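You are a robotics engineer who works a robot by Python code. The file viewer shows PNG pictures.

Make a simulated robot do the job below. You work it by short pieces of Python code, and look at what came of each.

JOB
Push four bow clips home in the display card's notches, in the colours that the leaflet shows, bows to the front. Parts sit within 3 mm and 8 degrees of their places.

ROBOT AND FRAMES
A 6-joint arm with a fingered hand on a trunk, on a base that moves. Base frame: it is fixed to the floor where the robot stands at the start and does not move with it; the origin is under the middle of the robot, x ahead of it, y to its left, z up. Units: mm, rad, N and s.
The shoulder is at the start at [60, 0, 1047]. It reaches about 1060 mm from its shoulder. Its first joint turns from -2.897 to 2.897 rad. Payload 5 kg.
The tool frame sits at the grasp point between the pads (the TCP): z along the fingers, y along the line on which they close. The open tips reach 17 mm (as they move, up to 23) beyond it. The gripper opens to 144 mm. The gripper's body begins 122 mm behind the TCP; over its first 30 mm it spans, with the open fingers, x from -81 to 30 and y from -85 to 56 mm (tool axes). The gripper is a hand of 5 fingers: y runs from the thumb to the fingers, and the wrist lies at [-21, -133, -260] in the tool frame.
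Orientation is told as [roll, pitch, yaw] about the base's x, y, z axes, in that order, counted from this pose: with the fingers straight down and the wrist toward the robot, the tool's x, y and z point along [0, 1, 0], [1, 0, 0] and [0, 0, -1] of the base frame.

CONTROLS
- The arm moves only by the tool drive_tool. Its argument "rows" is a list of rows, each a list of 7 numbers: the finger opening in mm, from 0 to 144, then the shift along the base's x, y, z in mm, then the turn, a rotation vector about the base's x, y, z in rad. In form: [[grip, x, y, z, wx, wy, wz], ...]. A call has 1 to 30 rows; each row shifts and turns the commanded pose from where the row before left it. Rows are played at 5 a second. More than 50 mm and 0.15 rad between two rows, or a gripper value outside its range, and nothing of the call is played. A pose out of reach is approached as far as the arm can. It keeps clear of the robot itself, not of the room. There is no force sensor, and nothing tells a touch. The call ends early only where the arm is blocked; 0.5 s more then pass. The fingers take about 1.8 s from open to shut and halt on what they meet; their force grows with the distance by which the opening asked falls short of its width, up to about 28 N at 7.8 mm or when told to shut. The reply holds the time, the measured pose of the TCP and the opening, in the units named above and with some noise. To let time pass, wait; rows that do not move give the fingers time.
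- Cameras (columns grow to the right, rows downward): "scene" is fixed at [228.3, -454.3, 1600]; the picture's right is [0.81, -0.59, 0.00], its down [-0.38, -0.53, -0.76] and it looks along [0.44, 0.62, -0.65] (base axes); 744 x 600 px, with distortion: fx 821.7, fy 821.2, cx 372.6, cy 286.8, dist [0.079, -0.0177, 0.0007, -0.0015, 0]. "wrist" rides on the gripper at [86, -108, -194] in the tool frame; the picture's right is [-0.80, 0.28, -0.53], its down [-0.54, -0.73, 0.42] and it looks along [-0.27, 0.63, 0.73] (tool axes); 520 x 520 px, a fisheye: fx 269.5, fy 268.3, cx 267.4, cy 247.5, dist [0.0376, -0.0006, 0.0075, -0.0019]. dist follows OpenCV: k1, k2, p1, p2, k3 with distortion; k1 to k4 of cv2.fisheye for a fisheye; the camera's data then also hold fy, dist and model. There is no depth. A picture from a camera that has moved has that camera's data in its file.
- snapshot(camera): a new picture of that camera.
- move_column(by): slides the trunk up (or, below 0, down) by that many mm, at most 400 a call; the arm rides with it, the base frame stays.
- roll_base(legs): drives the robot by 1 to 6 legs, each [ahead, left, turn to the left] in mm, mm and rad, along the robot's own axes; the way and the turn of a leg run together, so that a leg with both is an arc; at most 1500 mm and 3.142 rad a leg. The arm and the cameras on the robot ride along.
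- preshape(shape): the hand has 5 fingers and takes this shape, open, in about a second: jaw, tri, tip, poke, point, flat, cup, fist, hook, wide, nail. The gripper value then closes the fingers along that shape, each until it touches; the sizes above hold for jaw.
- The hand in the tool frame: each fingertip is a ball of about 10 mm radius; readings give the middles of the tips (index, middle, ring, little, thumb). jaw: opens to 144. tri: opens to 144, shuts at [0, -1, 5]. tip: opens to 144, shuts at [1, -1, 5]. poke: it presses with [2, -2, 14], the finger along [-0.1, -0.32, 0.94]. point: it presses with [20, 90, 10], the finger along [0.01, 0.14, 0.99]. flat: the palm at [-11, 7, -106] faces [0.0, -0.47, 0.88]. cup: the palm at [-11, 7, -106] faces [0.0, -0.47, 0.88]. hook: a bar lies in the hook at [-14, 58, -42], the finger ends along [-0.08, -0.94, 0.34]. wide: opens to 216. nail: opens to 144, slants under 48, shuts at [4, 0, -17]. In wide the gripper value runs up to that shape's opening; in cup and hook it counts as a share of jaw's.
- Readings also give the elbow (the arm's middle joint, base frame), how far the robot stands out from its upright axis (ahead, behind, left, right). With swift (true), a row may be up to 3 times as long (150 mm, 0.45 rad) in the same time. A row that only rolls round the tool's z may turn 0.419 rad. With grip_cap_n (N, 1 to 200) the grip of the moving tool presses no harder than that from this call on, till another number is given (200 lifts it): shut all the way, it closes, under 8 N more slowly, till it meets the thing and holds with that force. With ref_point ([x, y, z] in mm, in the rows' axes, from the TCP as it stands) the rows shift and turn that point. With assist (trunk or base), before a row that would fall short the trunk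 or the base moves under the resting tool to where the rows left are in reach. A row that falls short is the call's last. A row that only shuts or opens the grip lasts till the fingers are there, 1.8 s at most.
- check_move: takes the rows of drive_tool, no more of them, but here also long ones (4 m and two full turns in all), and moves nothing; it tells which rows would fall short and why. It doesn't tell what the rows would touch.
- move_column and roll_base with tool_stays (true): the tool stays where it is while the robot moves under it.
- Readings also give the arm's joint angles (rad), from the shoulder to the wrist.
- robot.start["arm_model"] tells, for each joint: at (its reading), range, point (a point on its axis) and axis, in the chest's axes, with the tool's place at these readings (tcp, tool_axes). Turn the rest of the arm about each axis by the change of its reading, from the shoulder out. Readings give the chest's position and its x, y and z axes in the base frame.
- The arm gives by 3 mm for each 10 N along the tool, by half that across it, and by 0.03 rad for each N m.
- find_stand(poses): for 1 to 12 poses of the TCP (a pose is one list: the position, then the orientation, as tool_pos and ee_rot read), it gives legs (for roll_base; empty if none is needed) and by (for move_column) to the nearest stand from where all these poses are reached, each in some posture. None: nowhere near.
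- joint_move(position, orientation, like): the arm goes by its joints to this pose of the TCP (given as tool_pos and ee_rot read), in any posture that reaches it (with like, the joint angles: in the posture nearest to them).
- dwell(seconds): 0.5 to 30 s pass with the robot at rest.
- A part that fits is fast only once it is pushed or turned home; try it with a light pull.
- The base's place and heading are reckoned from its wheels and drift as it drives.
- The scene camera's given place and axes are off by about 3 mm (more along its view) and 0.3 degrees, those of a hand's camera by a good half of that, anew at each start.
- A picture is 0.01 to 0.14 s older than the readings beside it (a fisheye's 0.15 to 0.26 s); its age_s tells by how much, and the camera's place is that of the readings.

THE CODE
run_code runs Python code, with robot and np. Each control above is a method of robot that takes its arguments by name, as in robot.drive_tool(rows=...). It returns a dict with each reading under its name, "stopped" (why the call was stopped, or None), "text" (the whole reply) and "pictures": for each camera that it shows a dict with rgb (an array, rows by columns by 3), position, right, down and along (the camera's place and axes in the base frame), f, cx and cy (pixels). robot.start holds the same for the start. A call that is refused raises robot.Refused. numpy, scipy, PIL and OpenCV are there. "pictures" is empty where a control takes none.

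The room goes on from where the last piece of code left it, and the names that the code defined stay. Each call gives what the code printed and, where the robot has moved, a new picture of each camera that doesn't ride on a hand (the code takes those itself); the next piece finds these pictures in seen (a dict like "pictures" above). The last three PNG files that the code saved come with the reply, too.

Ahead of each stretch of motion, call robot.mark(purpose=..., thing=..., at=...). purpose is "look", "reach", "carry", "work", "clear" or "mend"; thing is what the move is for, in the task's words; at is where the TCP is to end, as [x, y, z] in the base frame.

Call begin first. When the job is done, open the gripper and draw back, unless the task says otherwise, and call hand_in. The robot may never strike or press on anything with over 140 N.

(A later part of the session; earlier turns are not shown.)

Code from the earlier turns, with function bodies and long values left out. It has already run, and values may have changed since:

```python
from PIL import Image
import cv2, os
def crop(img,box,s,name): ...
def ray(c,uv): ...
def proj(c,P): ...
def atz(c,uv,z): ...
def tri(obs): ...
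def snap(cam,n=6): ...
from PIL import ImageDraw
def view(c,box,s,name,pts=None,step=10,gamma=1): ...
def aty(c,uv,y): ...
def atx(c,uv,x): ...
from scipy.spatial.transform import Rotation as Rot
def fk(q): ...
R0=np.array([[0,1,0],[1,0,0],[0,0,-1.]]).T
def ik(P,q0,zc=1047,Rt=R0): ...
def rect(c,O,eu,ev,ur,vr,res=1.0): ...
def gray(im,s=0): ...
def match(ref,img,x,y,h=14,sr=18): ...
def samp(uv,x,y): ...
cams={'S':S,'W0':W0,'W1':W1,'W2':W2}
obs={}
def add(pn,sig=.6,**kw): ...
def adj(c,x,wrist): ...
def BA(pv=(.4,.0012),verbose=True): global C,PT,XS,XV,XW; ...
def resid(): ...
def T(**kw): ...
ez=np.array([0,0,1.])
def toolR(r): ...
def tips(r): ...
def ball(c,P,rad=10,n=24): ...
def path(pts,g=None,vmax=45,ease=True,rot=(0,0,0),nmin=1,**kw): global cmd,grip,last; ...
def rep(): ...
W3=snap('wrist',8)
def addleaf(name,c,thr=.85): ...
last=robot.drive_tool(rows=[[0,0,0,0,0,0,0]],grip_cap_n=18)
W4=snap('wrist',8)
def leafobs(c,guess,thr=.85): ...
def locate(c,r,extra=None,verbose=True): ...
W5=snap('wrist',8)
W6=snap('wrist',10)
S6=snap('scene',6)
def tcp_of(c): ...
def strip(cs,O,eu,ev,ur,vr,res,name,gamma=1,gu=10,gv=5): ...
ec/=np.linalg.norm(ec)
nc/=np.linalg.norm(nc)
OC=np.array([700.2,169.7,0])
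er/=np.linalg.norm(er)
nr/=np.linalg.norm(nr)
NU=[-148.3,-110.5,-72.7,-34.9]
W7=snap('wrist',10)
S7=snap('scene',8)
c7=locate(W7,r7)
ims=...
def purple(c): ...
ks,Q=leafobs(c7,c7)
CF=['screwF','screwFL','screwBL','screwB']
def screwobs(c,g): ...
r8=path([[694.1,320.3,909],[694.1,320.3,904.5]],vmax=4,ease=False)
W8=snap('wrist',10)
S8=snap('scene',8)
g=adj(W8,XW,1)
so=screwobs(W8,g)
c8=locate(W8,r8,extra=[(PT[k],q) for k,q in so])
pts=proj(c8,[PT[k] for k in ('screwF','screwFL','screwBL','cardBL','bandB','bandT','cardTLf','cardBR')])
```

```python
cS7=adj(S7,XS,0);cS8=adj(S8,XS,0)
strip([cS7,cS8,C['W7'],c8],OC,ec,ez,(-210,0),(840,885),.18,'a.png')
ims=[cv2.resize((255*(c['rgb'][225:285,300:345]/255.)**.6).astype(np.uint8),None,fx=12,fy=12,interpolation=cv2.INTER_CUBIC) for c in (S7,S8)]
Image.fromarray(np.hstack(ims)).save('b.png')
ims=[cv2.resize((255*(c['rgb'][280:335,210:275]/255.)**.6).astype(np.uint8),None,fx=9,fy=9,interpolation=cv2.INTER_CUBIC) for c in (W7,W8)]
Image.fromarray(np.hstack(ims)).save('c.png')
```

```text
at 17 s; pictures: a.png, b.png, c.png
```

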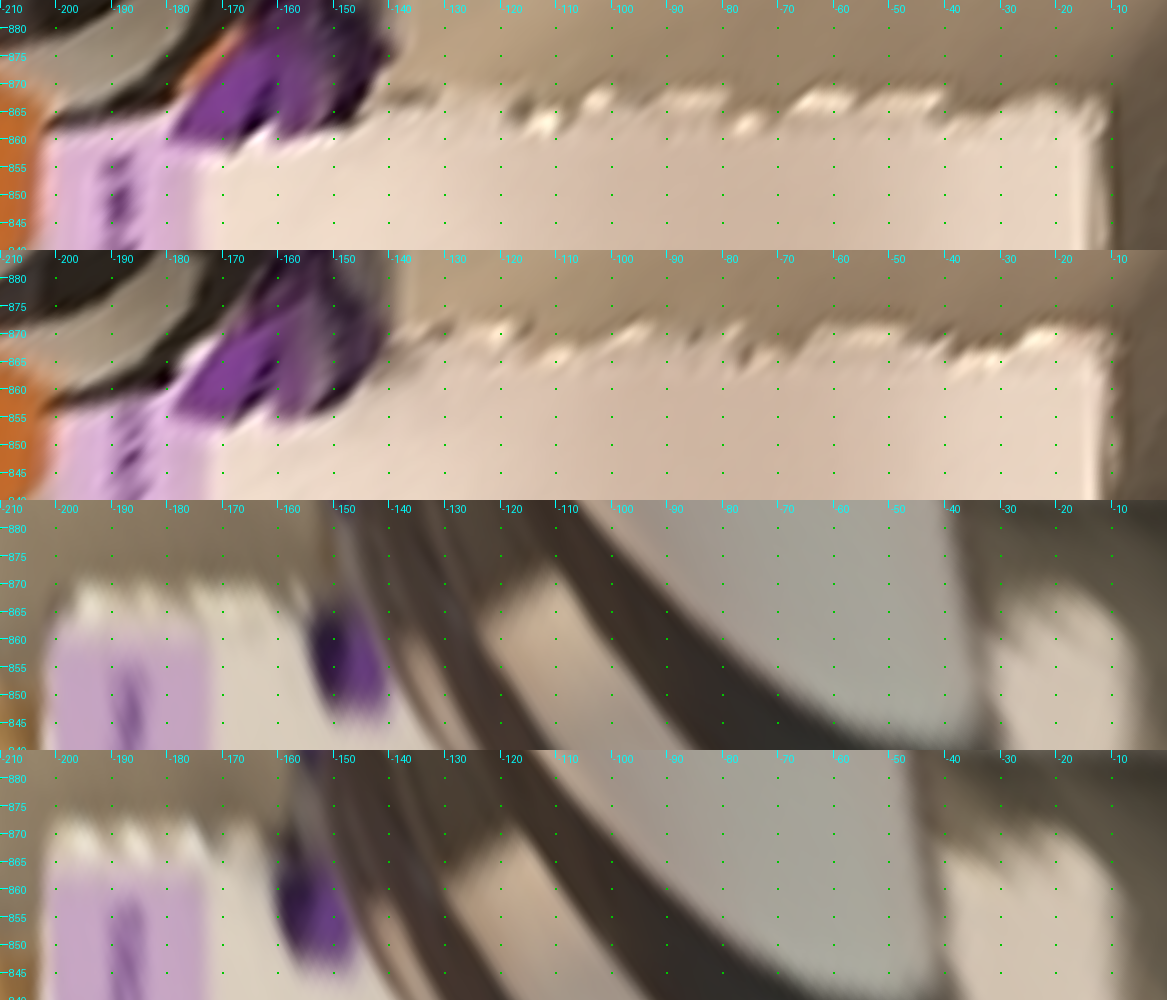

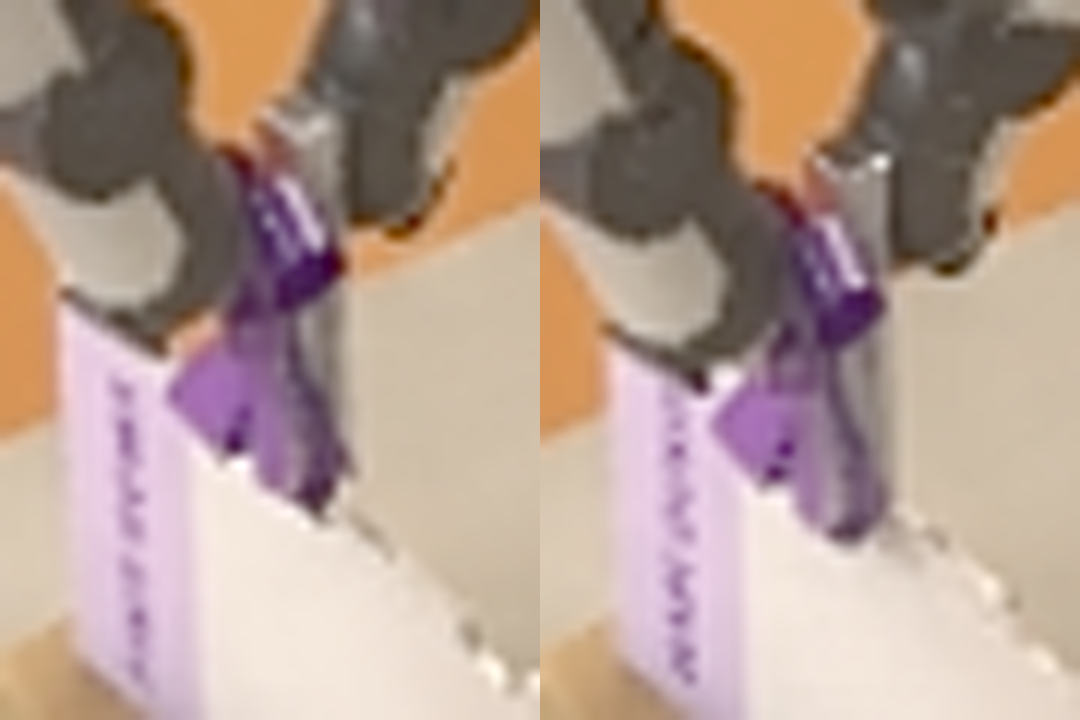

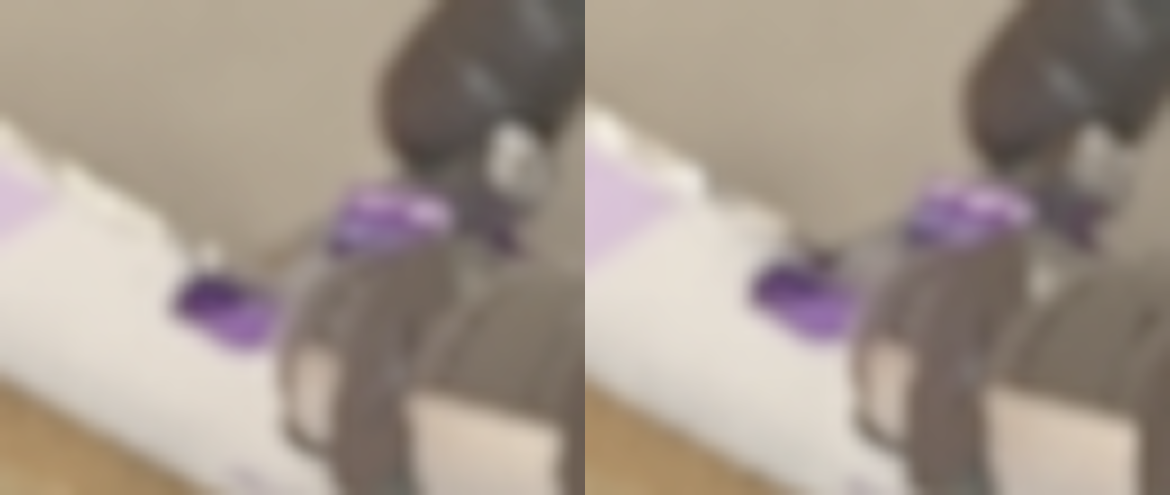

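```python
def overlay(c,box,s,segs,gamma=.6):
    img=(255*(c['rgb']/255.)**gamma).astype(np.uint8)
    im=Image.fromarray(img).crop(box);im=im.resize((im.width*s,im.height*s),Image.BICUBIC);d=ImageDraw.Draw(im)
    for a,b,col in segs:
        uv=proj(c,np.array([a,b]));q=(uv-box[:2]+.5)*s;d.line([*q[0],*q[1]],fill=col)
    return np.array(im)
def clipsegs(top,L=52,a=4,b=4,n=nc,e=ec):
    sg=[];top=np.array(top,float)
    cs=[top+i*a*n+j*b*e for i,j in ((1,1),(1,-1),(-1,-1),(-1,1))]
    for i in range(4):
        sg+=[(cs[i],cs[(i+1)%4],(0,255,0)),(cs[i],cs[i]-L*ez,(0,255,0) if i<2 else (0,200,255)),(cs[i]-L*ez,cs[(i+1)%4]-L*ez,(0,255,0))]
    return sg
def cardsegs(dx=0):
    us=[-201];zs=[867]
    for u in NU: us+=[u-6,u-6,u+6,u+6];zs+=[867,863,863,867]
    us+=[-12];zs+=[867]
    P=[OC+u*ec+z*ez+dx*nc for u,z in zip(us,zs)]
    return [(P[i],P[i+1],(255,0,0)) for i in range(len(P)-1)]
cS6=adj(S6,XS,0)
t6=[696.2+2,242.3+2.1,937.4];t7=[694.1,317.2,920.1];t8=[696.3,319.5,913]
Image.fromarray(np.hstack([overlay(cS6,(338,240,372,295),11,clipsegs(t6)),overlay(cS7,(306,225,340,280),11,clipsegs(t7)+cardsegs()),overlay(cS8,(306,225,340,280),11,clipsegs(t8)+cardsegs())])).save('a.png')
Image.fromarray(np.hstack([overlay(C['W7'],(220,285,275,330),11,clipsegs(t7)+cardsegs()),overlay(c8,(220,285,275,330),11,clipsegs(t8)+cardsegs())])).save('b.png')
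Image.fromarray(np.hstack([overlay(c,box,11,[]) for c,box in ((cS6,(338,240,372,295)),(cS7,(306,225,340,280)),(cS8,(306,225,340,280)))])).save('c.png')
```

```text
at 17 s; pictures: a.png, b.png, c.png
```

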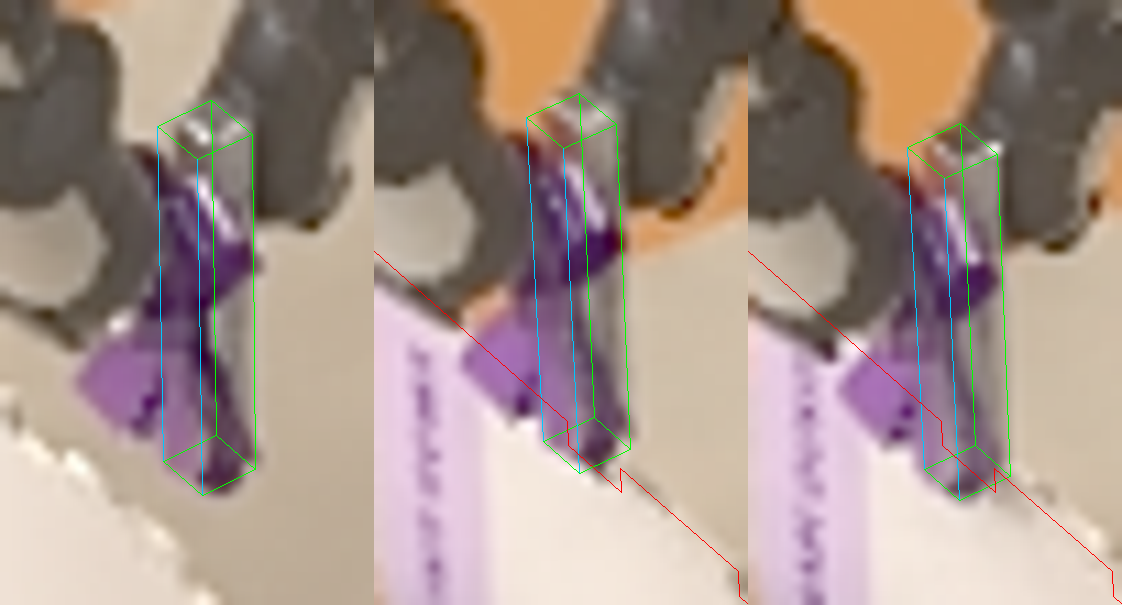

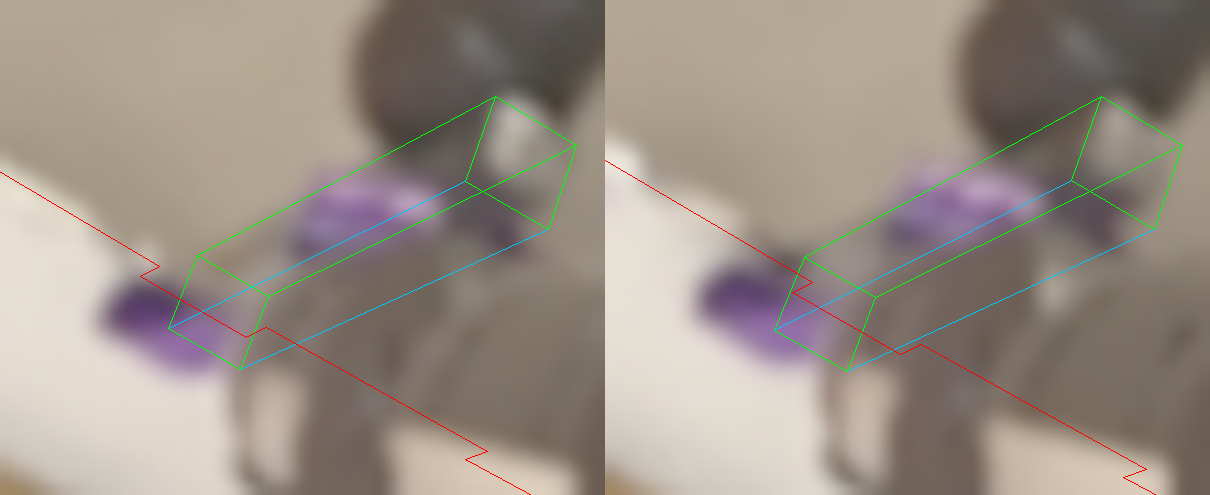

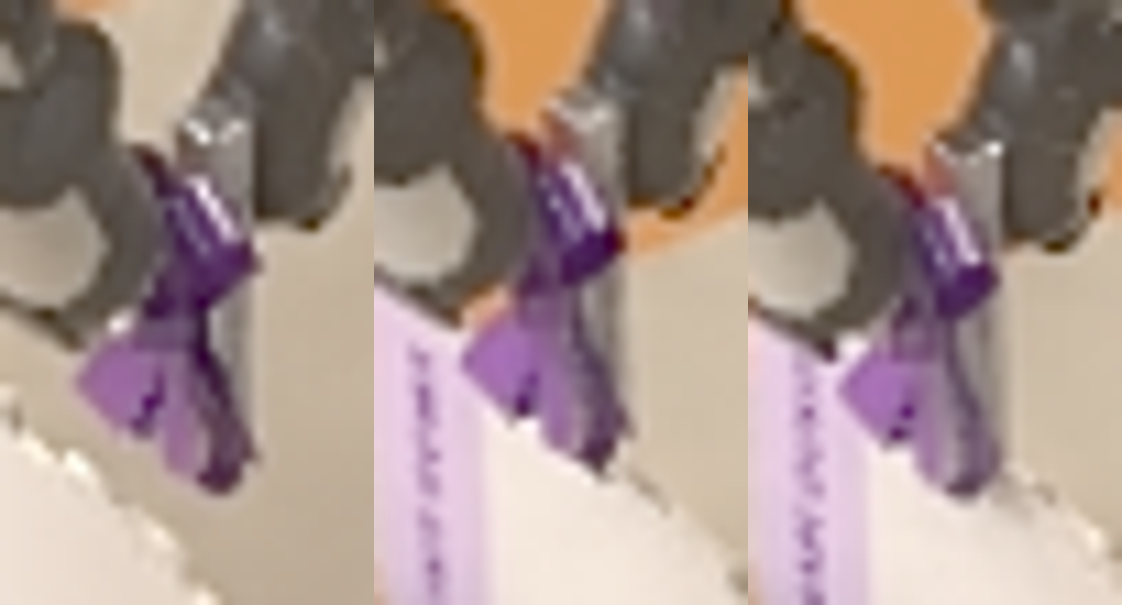

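```python
def cardlean(cs):
    """lean of the card's top in x, from the scene picture"""
    a=rect(C['S'],OC,ec,ez,(-100,-8),(850,885),.25)[0];b=rect(cs,OC,ec,ez,(-100,-8),(850,885),.25)[0]
    def top(im):
        f=im.astype(float).sum(2);pr=f[:,int(5/.25):int(85/.25)].mean(1);hi=pr[-25:].mean();lo=pr[:15].mean()
        return 850+np.clip((pr-lo)/(hi-lo),0,1).sum()*.25
    return round((top(b)-top(a))/1.56,2)
print('lean',cardlean(cS7),cardlean(cS8))
def check(tag,box=(150,265,310,395),sbox=(295,220,375,305)):
    global cW,cS,Wn
    Wn=snap('wrist',10);Sn=snap('scene',8);cS=adj(Sn,XS,0)
    so=screwobs(Wn,adj(Wn,XW,1))
    cW=locate(Wn,last,extra=[(PT[k],q) for k,q in so]);print([k for k,q in so],'lean',cardlean(cS))
    store[tag]=(cW,cS,last)
    view(Wn,box,7,'a.png',pts=proj(cW,[PT[k] for k in ('screwF','screwFL','screwBL','cardBL','bandB','bandT','cardTLf','cardBR')]),gamma=.8)
    view(Sn,sbox,12,'b.png',gamma=.8)
store={}
robot.mark(purpose='work',thing='purple bow clip',at=[693.5,316,864])
path([[693.3,318.6,900.5],[693.3,318.6,892.5]],vmax=4,ease=False)
check('p1');print(purple(Wn))
```

```text
lean -0.55 0.97
cmd [693.3 318.6 892.5] got [693.0, 316.6, 893.5] [-0.001, 0.0, 0.031] gap 8.4 tips [1.9, 16.4, 6.3] [2.6, -15.0, 4.3] stopped None t 18.0
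6 pts rms 0.13 tcp seen [693.8 316.3 894.6] [-0.0023 -0.0035  0.0317] read [693.0, 316.6, 893.5] [-0.001, 0.0, 0.031]
['screwF', 'screwFL', 'screwBL'] lean 0.33
[234.47 313.32 252.08 303.42]
at 18 s; pictures: scene, a.png, b.png
```

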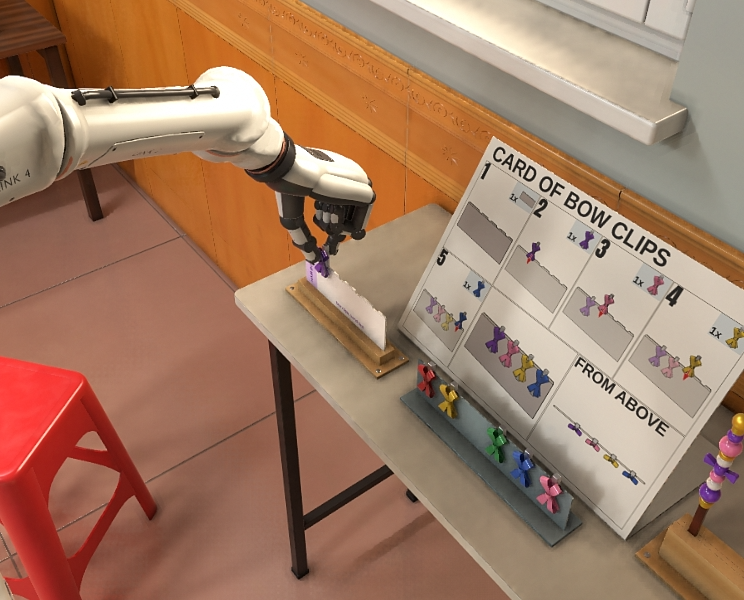

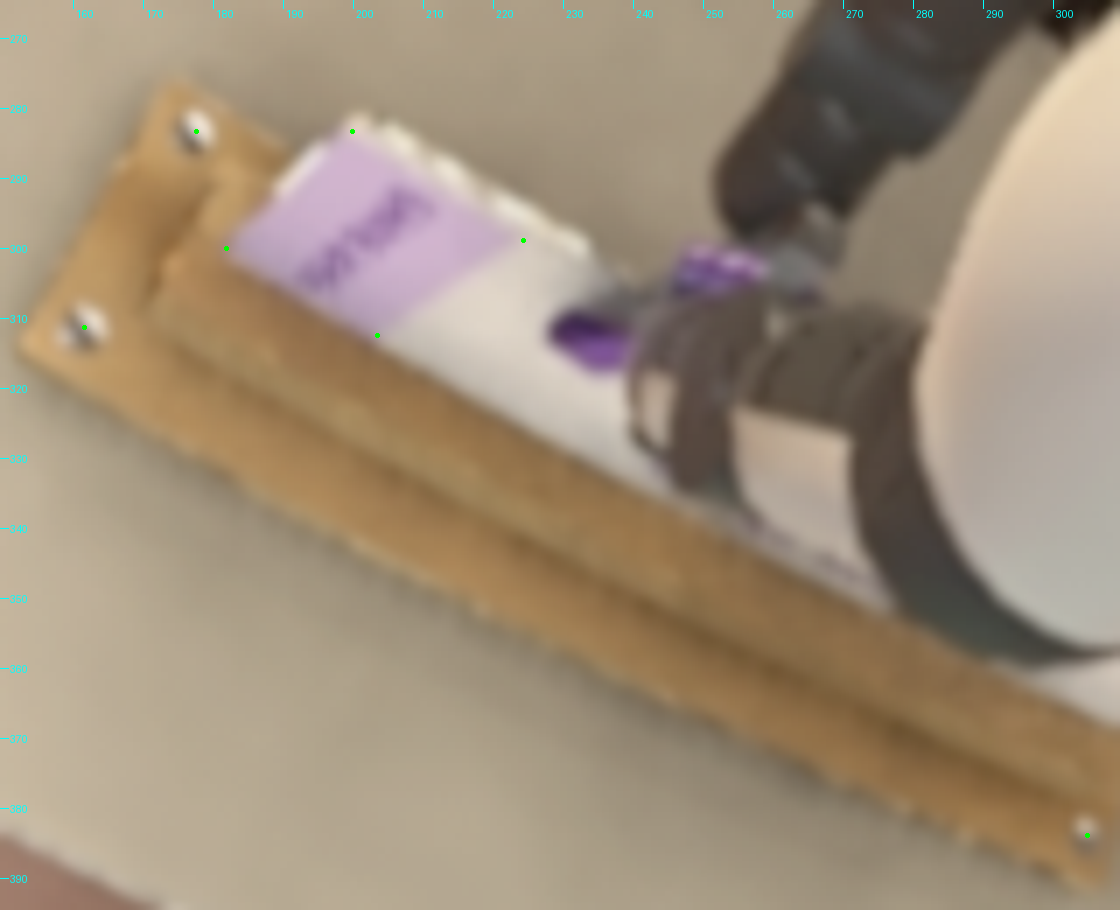

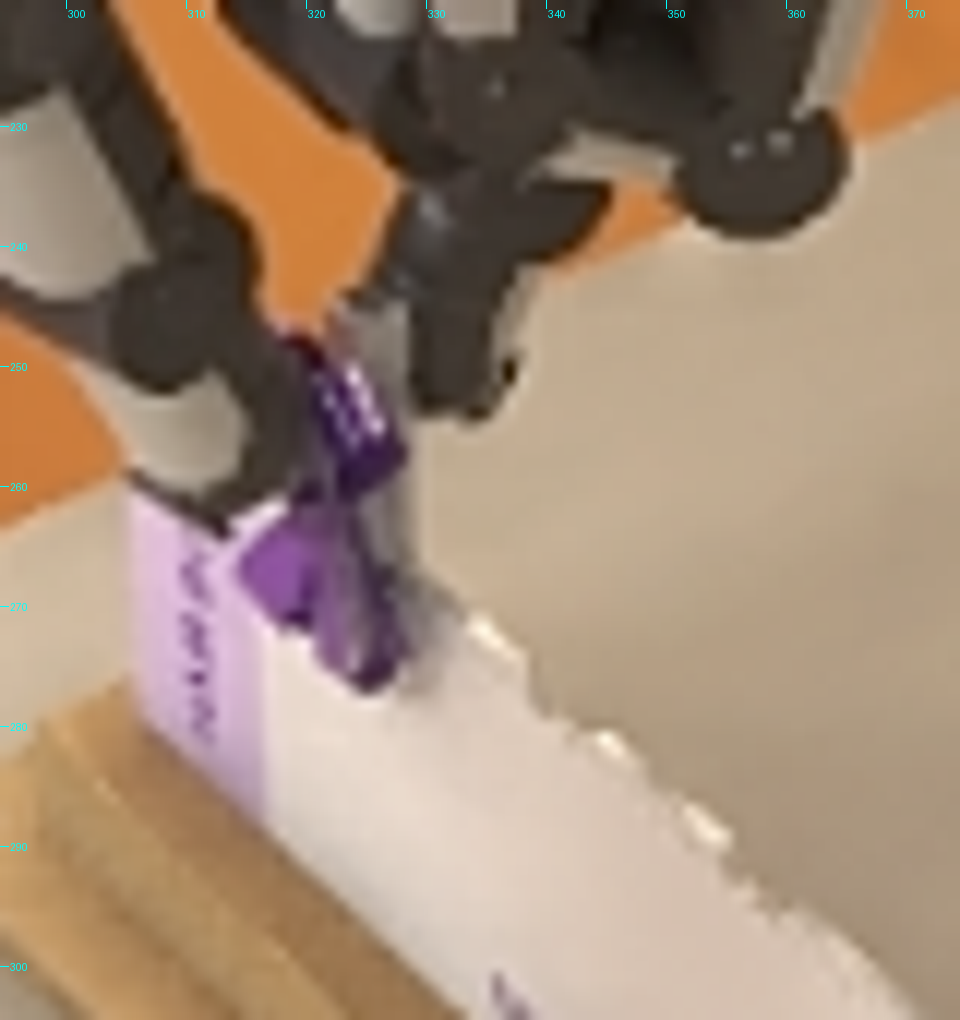

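```python
path([[692.6,317.9,884],[692.6,317.9,862.5]],vmax=7)
check('p2');print(purple(Wn))
```

```text
cmd [692.6 317.9 862.5] got [692.4, 316.2, 865.2] [-0.002, -0.001, 0.033] gap 9.5 tips [2.1, 14.9, 5.3] [2.6, -15.0, 4.3] stopped None t 19.5
8 pts rms 0.14 tcp seen [693.  316.1 865.3] [-0.     -0.0031  0.0337] read [692.4, 316.2, 865.2] [-0.002, -0.001, 0.033]
['screwFL', 'screwBL'] lean -0.57
[234.53 313.51 252.21 303.32]
at 20 s; pictures: scene, a.png, b.png
```

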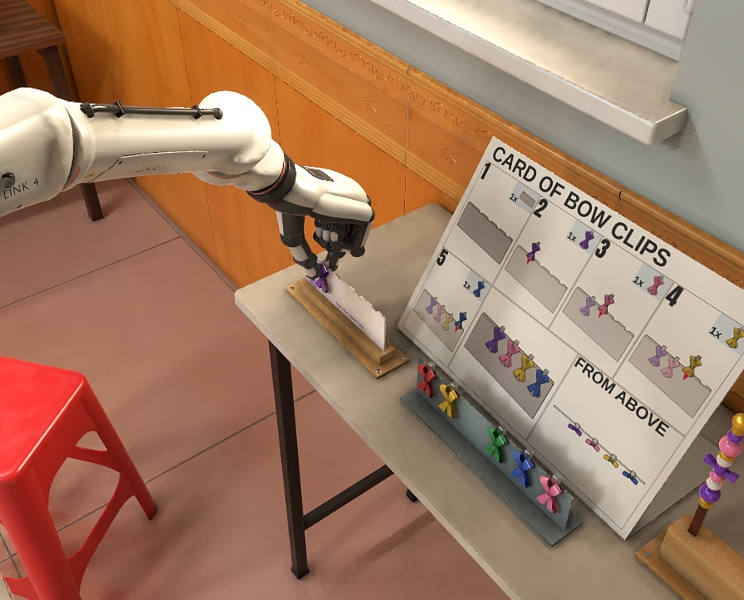

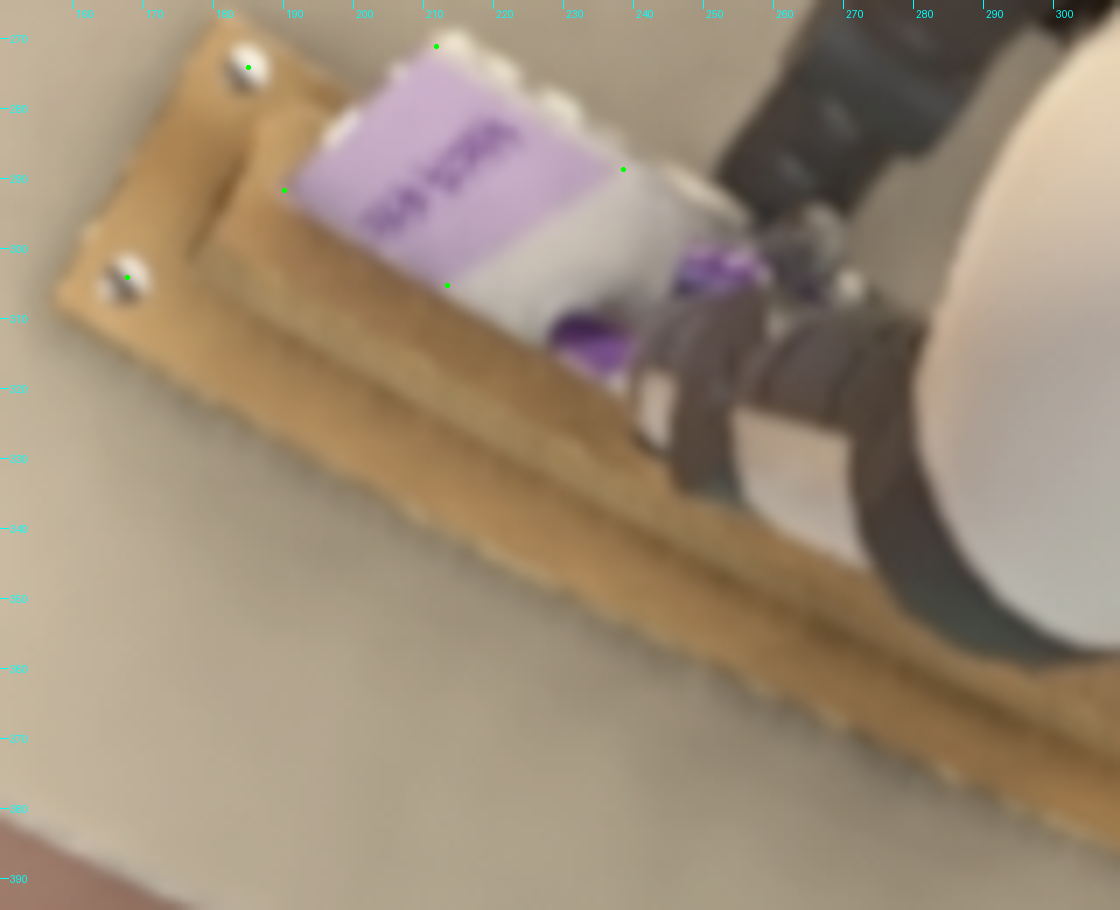

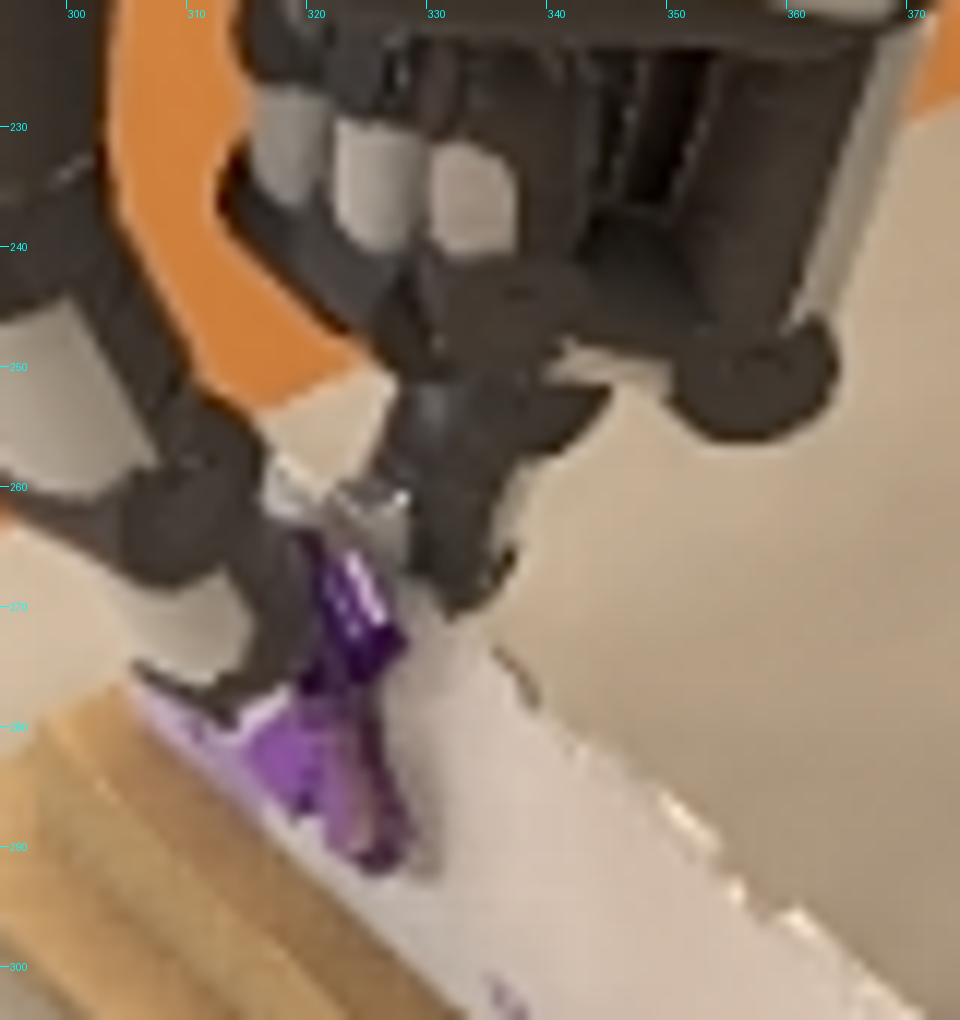

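```python
path([[692.6,317.9,858.5]],vmax=2,ease=False)
check('p3');print(purple(Wn))
```

```text
cmd [692.6 317.9 858.5] got [692.7, 316.2, 864.8] [0.0, -0.003, 0.033] gap 10.0 tips [2.1, 14.9, 5.3] [2.6, -15.0, 4.3] stopped None t 20.3
8 pts rms 0.1 tcp seen [693.  315.9 865. ] [ 0.0006 -0.0049  0.0328] read [692.7, 316.2, 864.8] [0.0, -0.003, 0.033]
['screwFL', 'screwBL'] lean -0.18
[235.21 313.83 252.74 303.37]
at 20 s; pictures: scene, a.png, b.png
```

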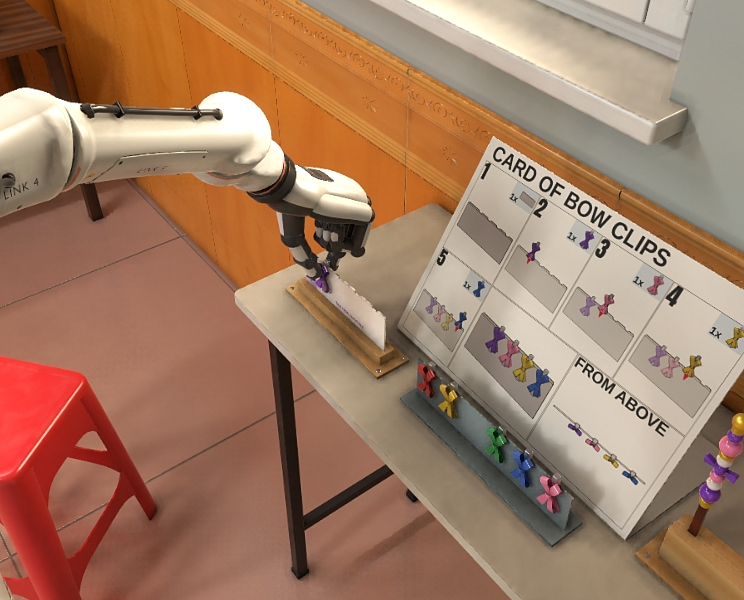

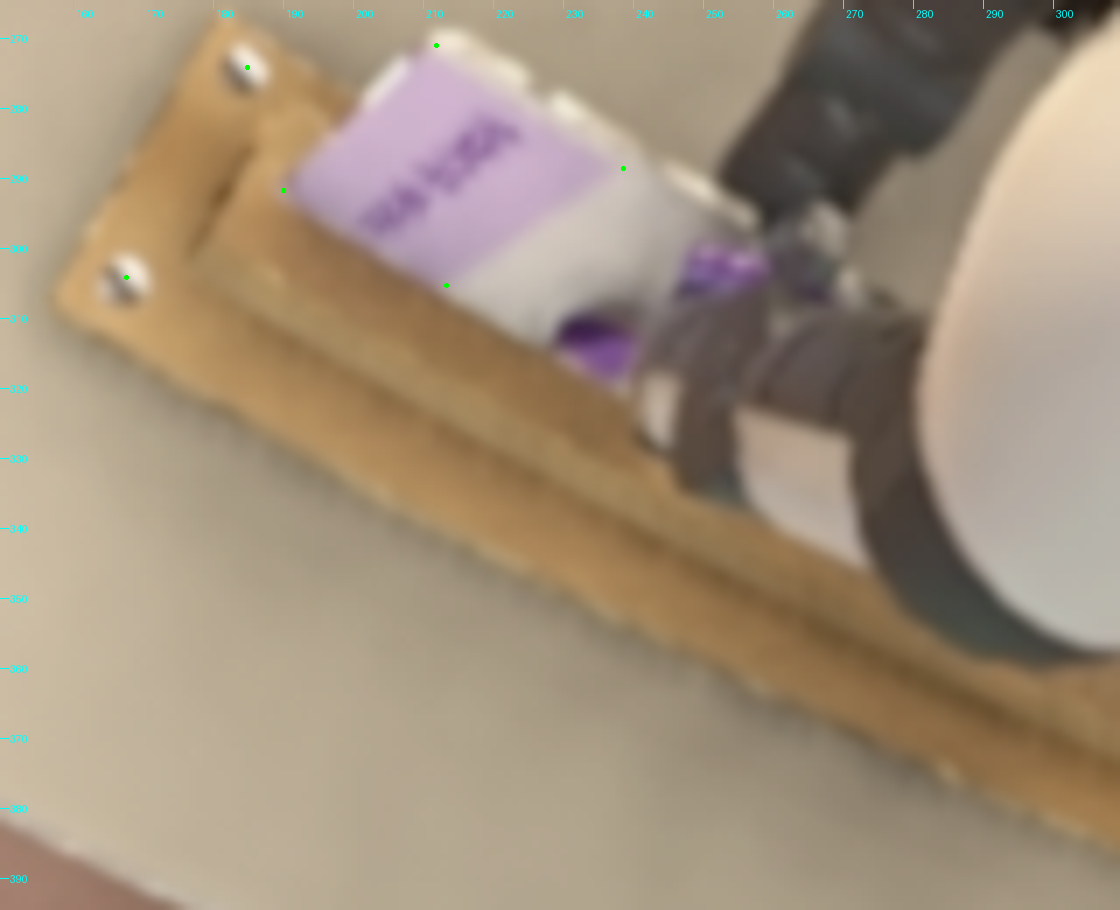

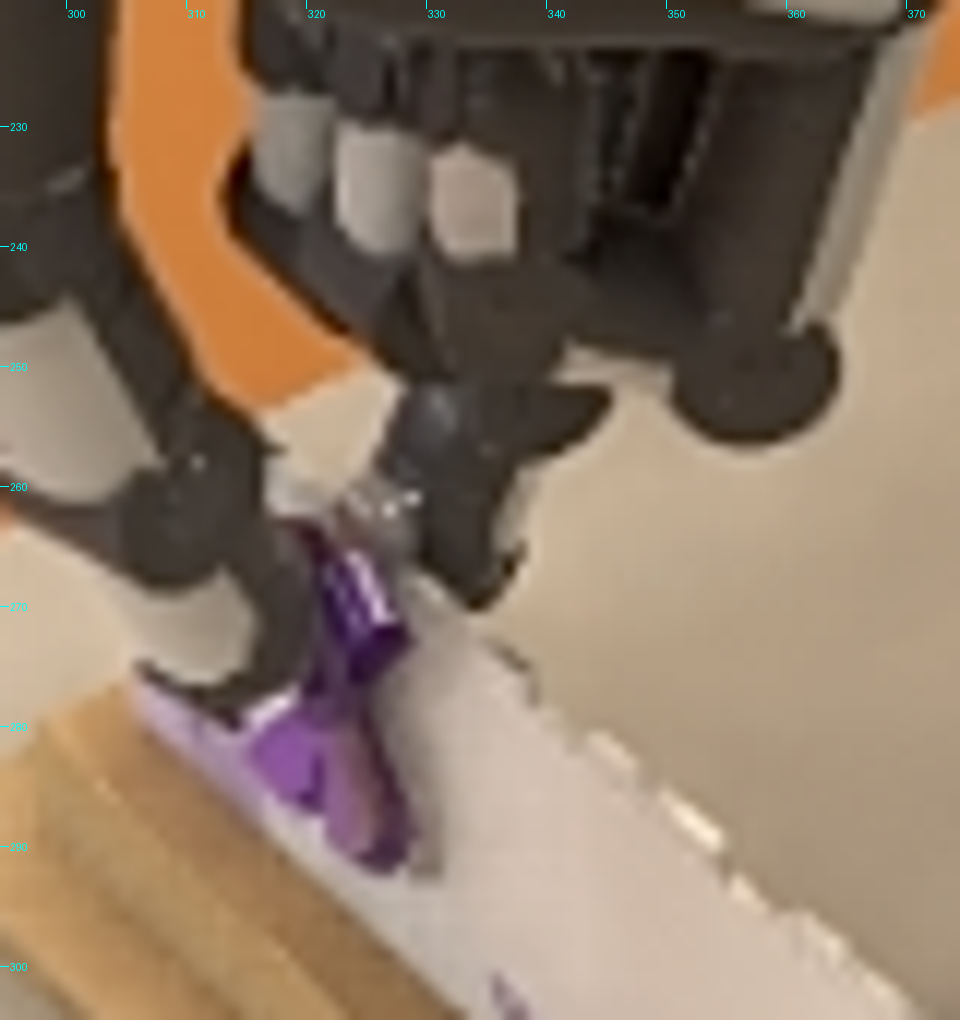

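```python
path([[692.6,317.9,866.3]],vmax=4,ease=False)
check('p4');print(purple(Wn))
```

```text
cmd [692.6 317.9 866.3] got [692.7, 315.8, 865.4] [-0.002, 0.0, 0.033] gap 9.9 tips [2.1, 14.9, 5.3] [2.6, -15.0, 4.3] stopped None t 20.8
8 pts rms 0.11 tcp seen [692.2 315.9 865.7] [-0.0006 -0.0003  0.0312] read [692.7, 315.8, 865.4] [-0.002, 0.0, 0.033]
['screwFL', 'screwBL'] lean -0.25
[235.04 313.68 252.57 303.58]
at 21 s; pictures: scene, a.png, b.png
```

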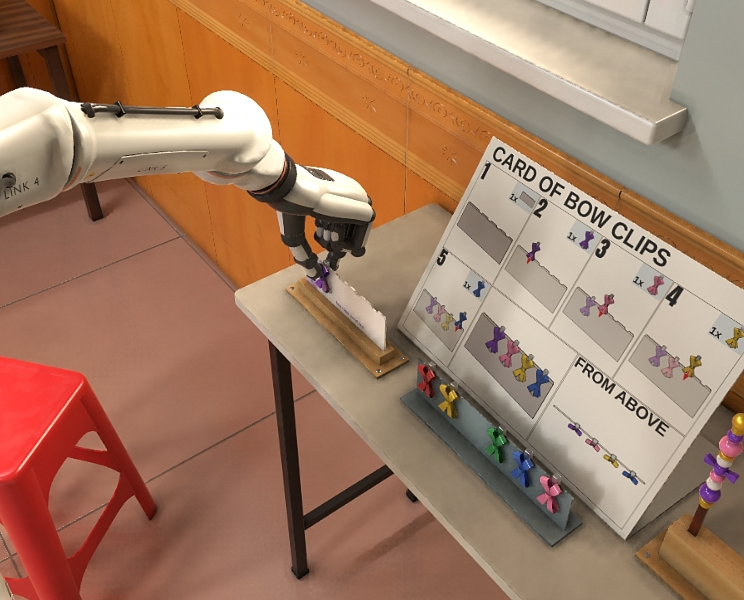

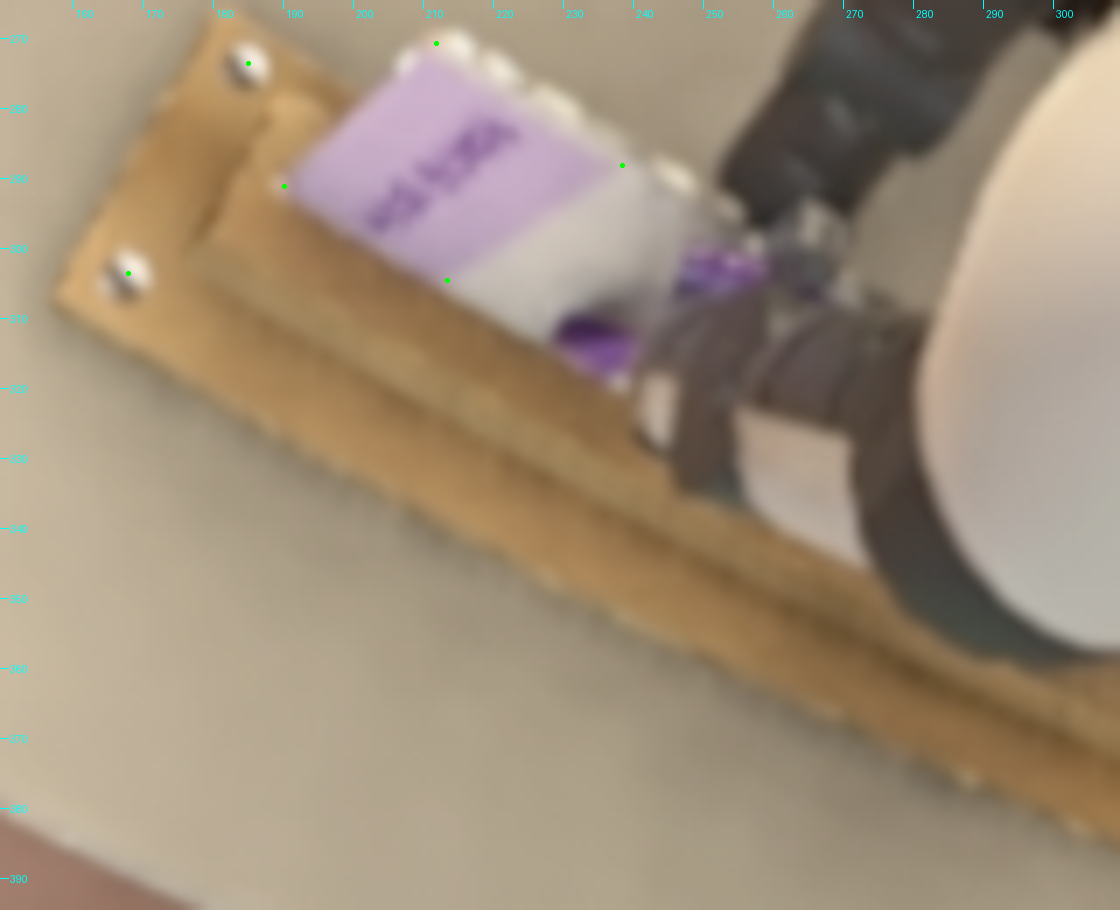

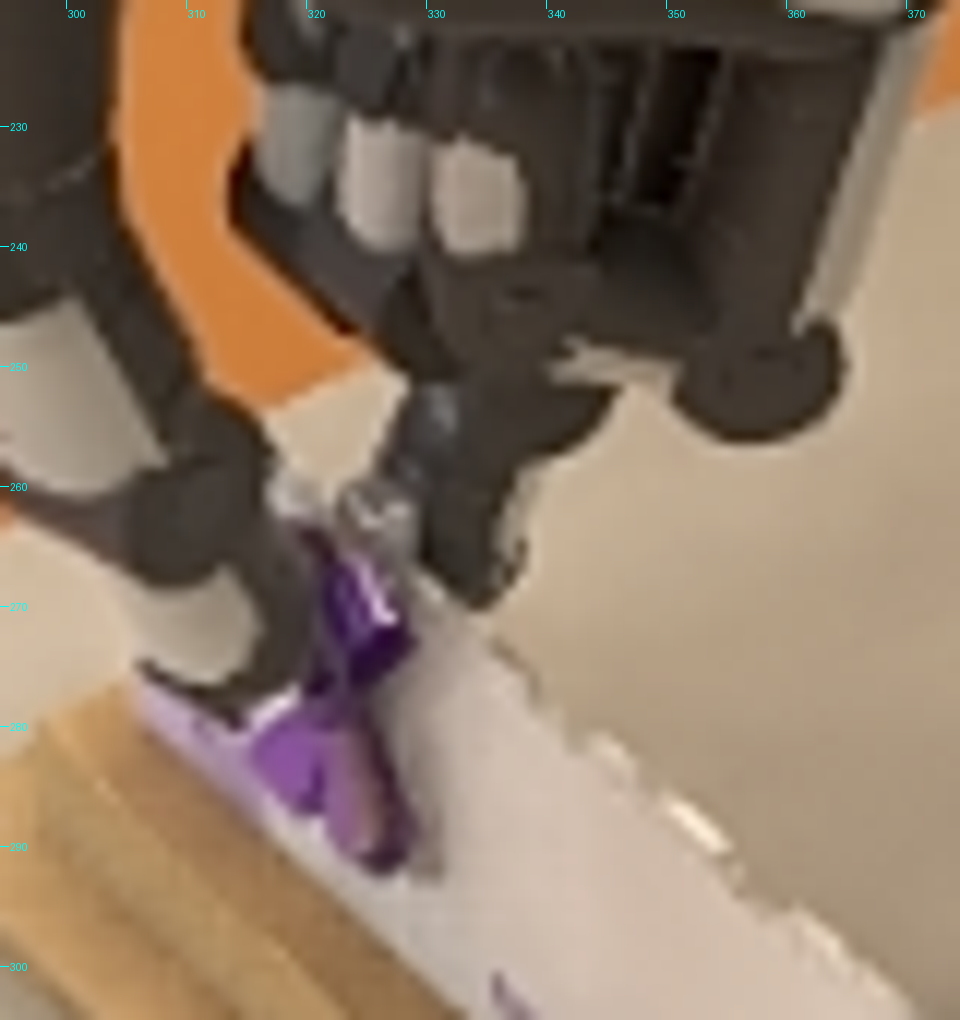

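```python
print('bead top',T(S=(740,421),W0=(286.5,104)));print('bead low',T(S=(709.5,493),W0=(257.5,141.5)));print('pin foot',T(S=(692,532),W0=(243,160.5)))
strip([C[k] for k in ('S','W1','W0')],[703.5,0,858.3],er,nr,(20,160),(-20,10),.12,'a.png',gamma=.8)
```

```text
bead top (array([ 785.5, -243.7, 1014.2]), [[0.1, 0.2], [-0.0, -0.1]])
bead low (array([ 786.2, -244.6,  905.3]), [[0.1, 0.3], [-0.0, -0.1]])
pin foot (array([ 782.3, -245. ,  843. ]), [[-0.2, -0.6], [0.1, 0.2]])
at 21 s; pictures: a.png
```

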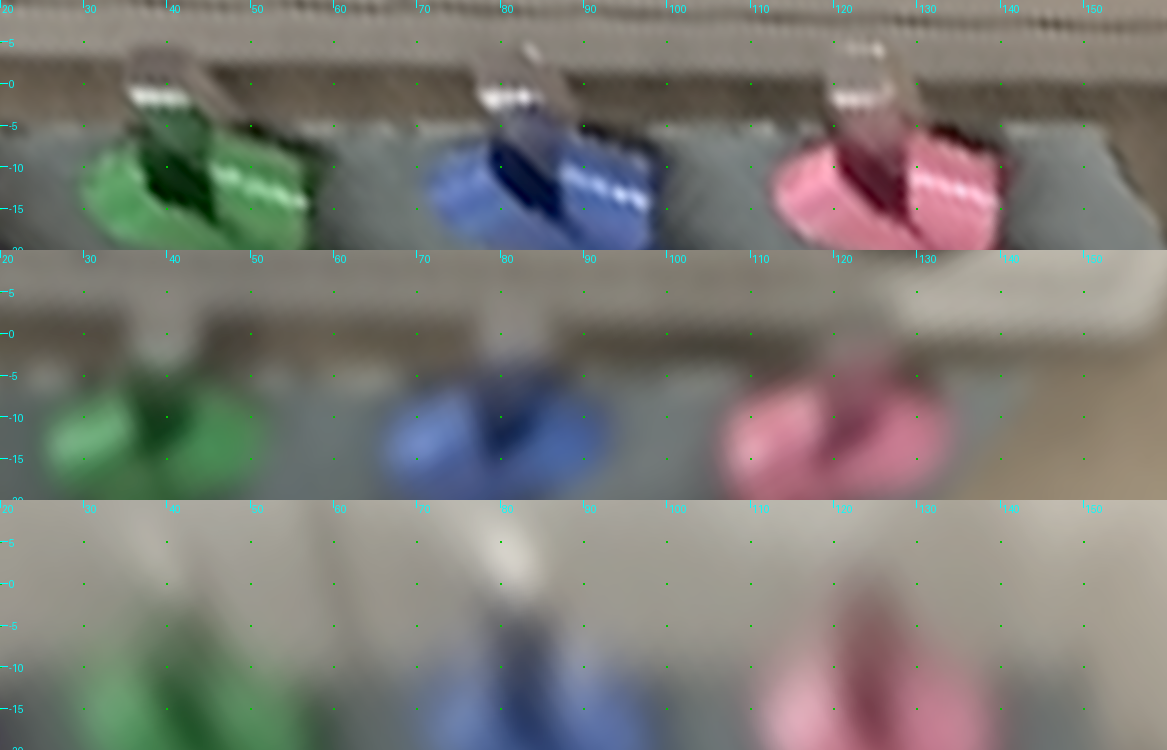

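```python
robot.mark(purpose='clear',thing='purple bow clip',at=[693,316,895])
last=robot.drive_tool(rows=[[34,0,0,0,0,0,0]]);grip=34;rep()
Srel=snap('scene',6)
robot.mark(purpose='reach',thing='pink bow clip',at=[705,-125,851])
path([[692.6,317.9,884],[692.8,310,897],[693.5,285,903],[703,-85,900],[704,-113,890],[704.1,-123.2,873],[704.1,-123.2,850.9]],vmax=44,rot=(0,-.004,0))
def railcheck(tag):
    global cW,cS,Wn
    Wn=snap('wrist',10);Sn=snap('scene',8);cS=adj(Sn,XS,0);cW=locate(Wn,last);store[tag]=(cW,cS,last)
    view(Wn,(200,250,310,370),8,'a.png',gamma=.7)
    u,v=proj(cS,cW['tcp']).astype(int);view(Sn,(u-50,v-50,u+50,v+50),9,'b.png',gamma=.7)
railcheck('k0')
view(cS,(290,235,400,345),9,'c.png')
```

```text
cmd [692.6 317.9 866.3] got [693.6, 316.4, 866.8] [-0.002, 0.0, 0.033] gap 34.1 tips [-0.3, 28.1, 5.8] [-0.2, -29.0, 3.7] stopped None t 22.4
cmd [ 704.1 -123.2  850.9] got [705.0, -124.3, 852.8] [-0.002, 0.0, 0.033] gap 34.1 tips [0.3, 26.9, 6.7] [-0.2, -29.0, 3.7] stopped None t 26.6
27 pts rms 0.14 tcp seen [ 705.6 -125.4  853.8] [0.002  0.0021 0.0308] read [705.0, -124.3, 852.8] [-0.002, 0.0, 0.033]
at 27 s; pictures: scene, a.png, b.png, c.png
```

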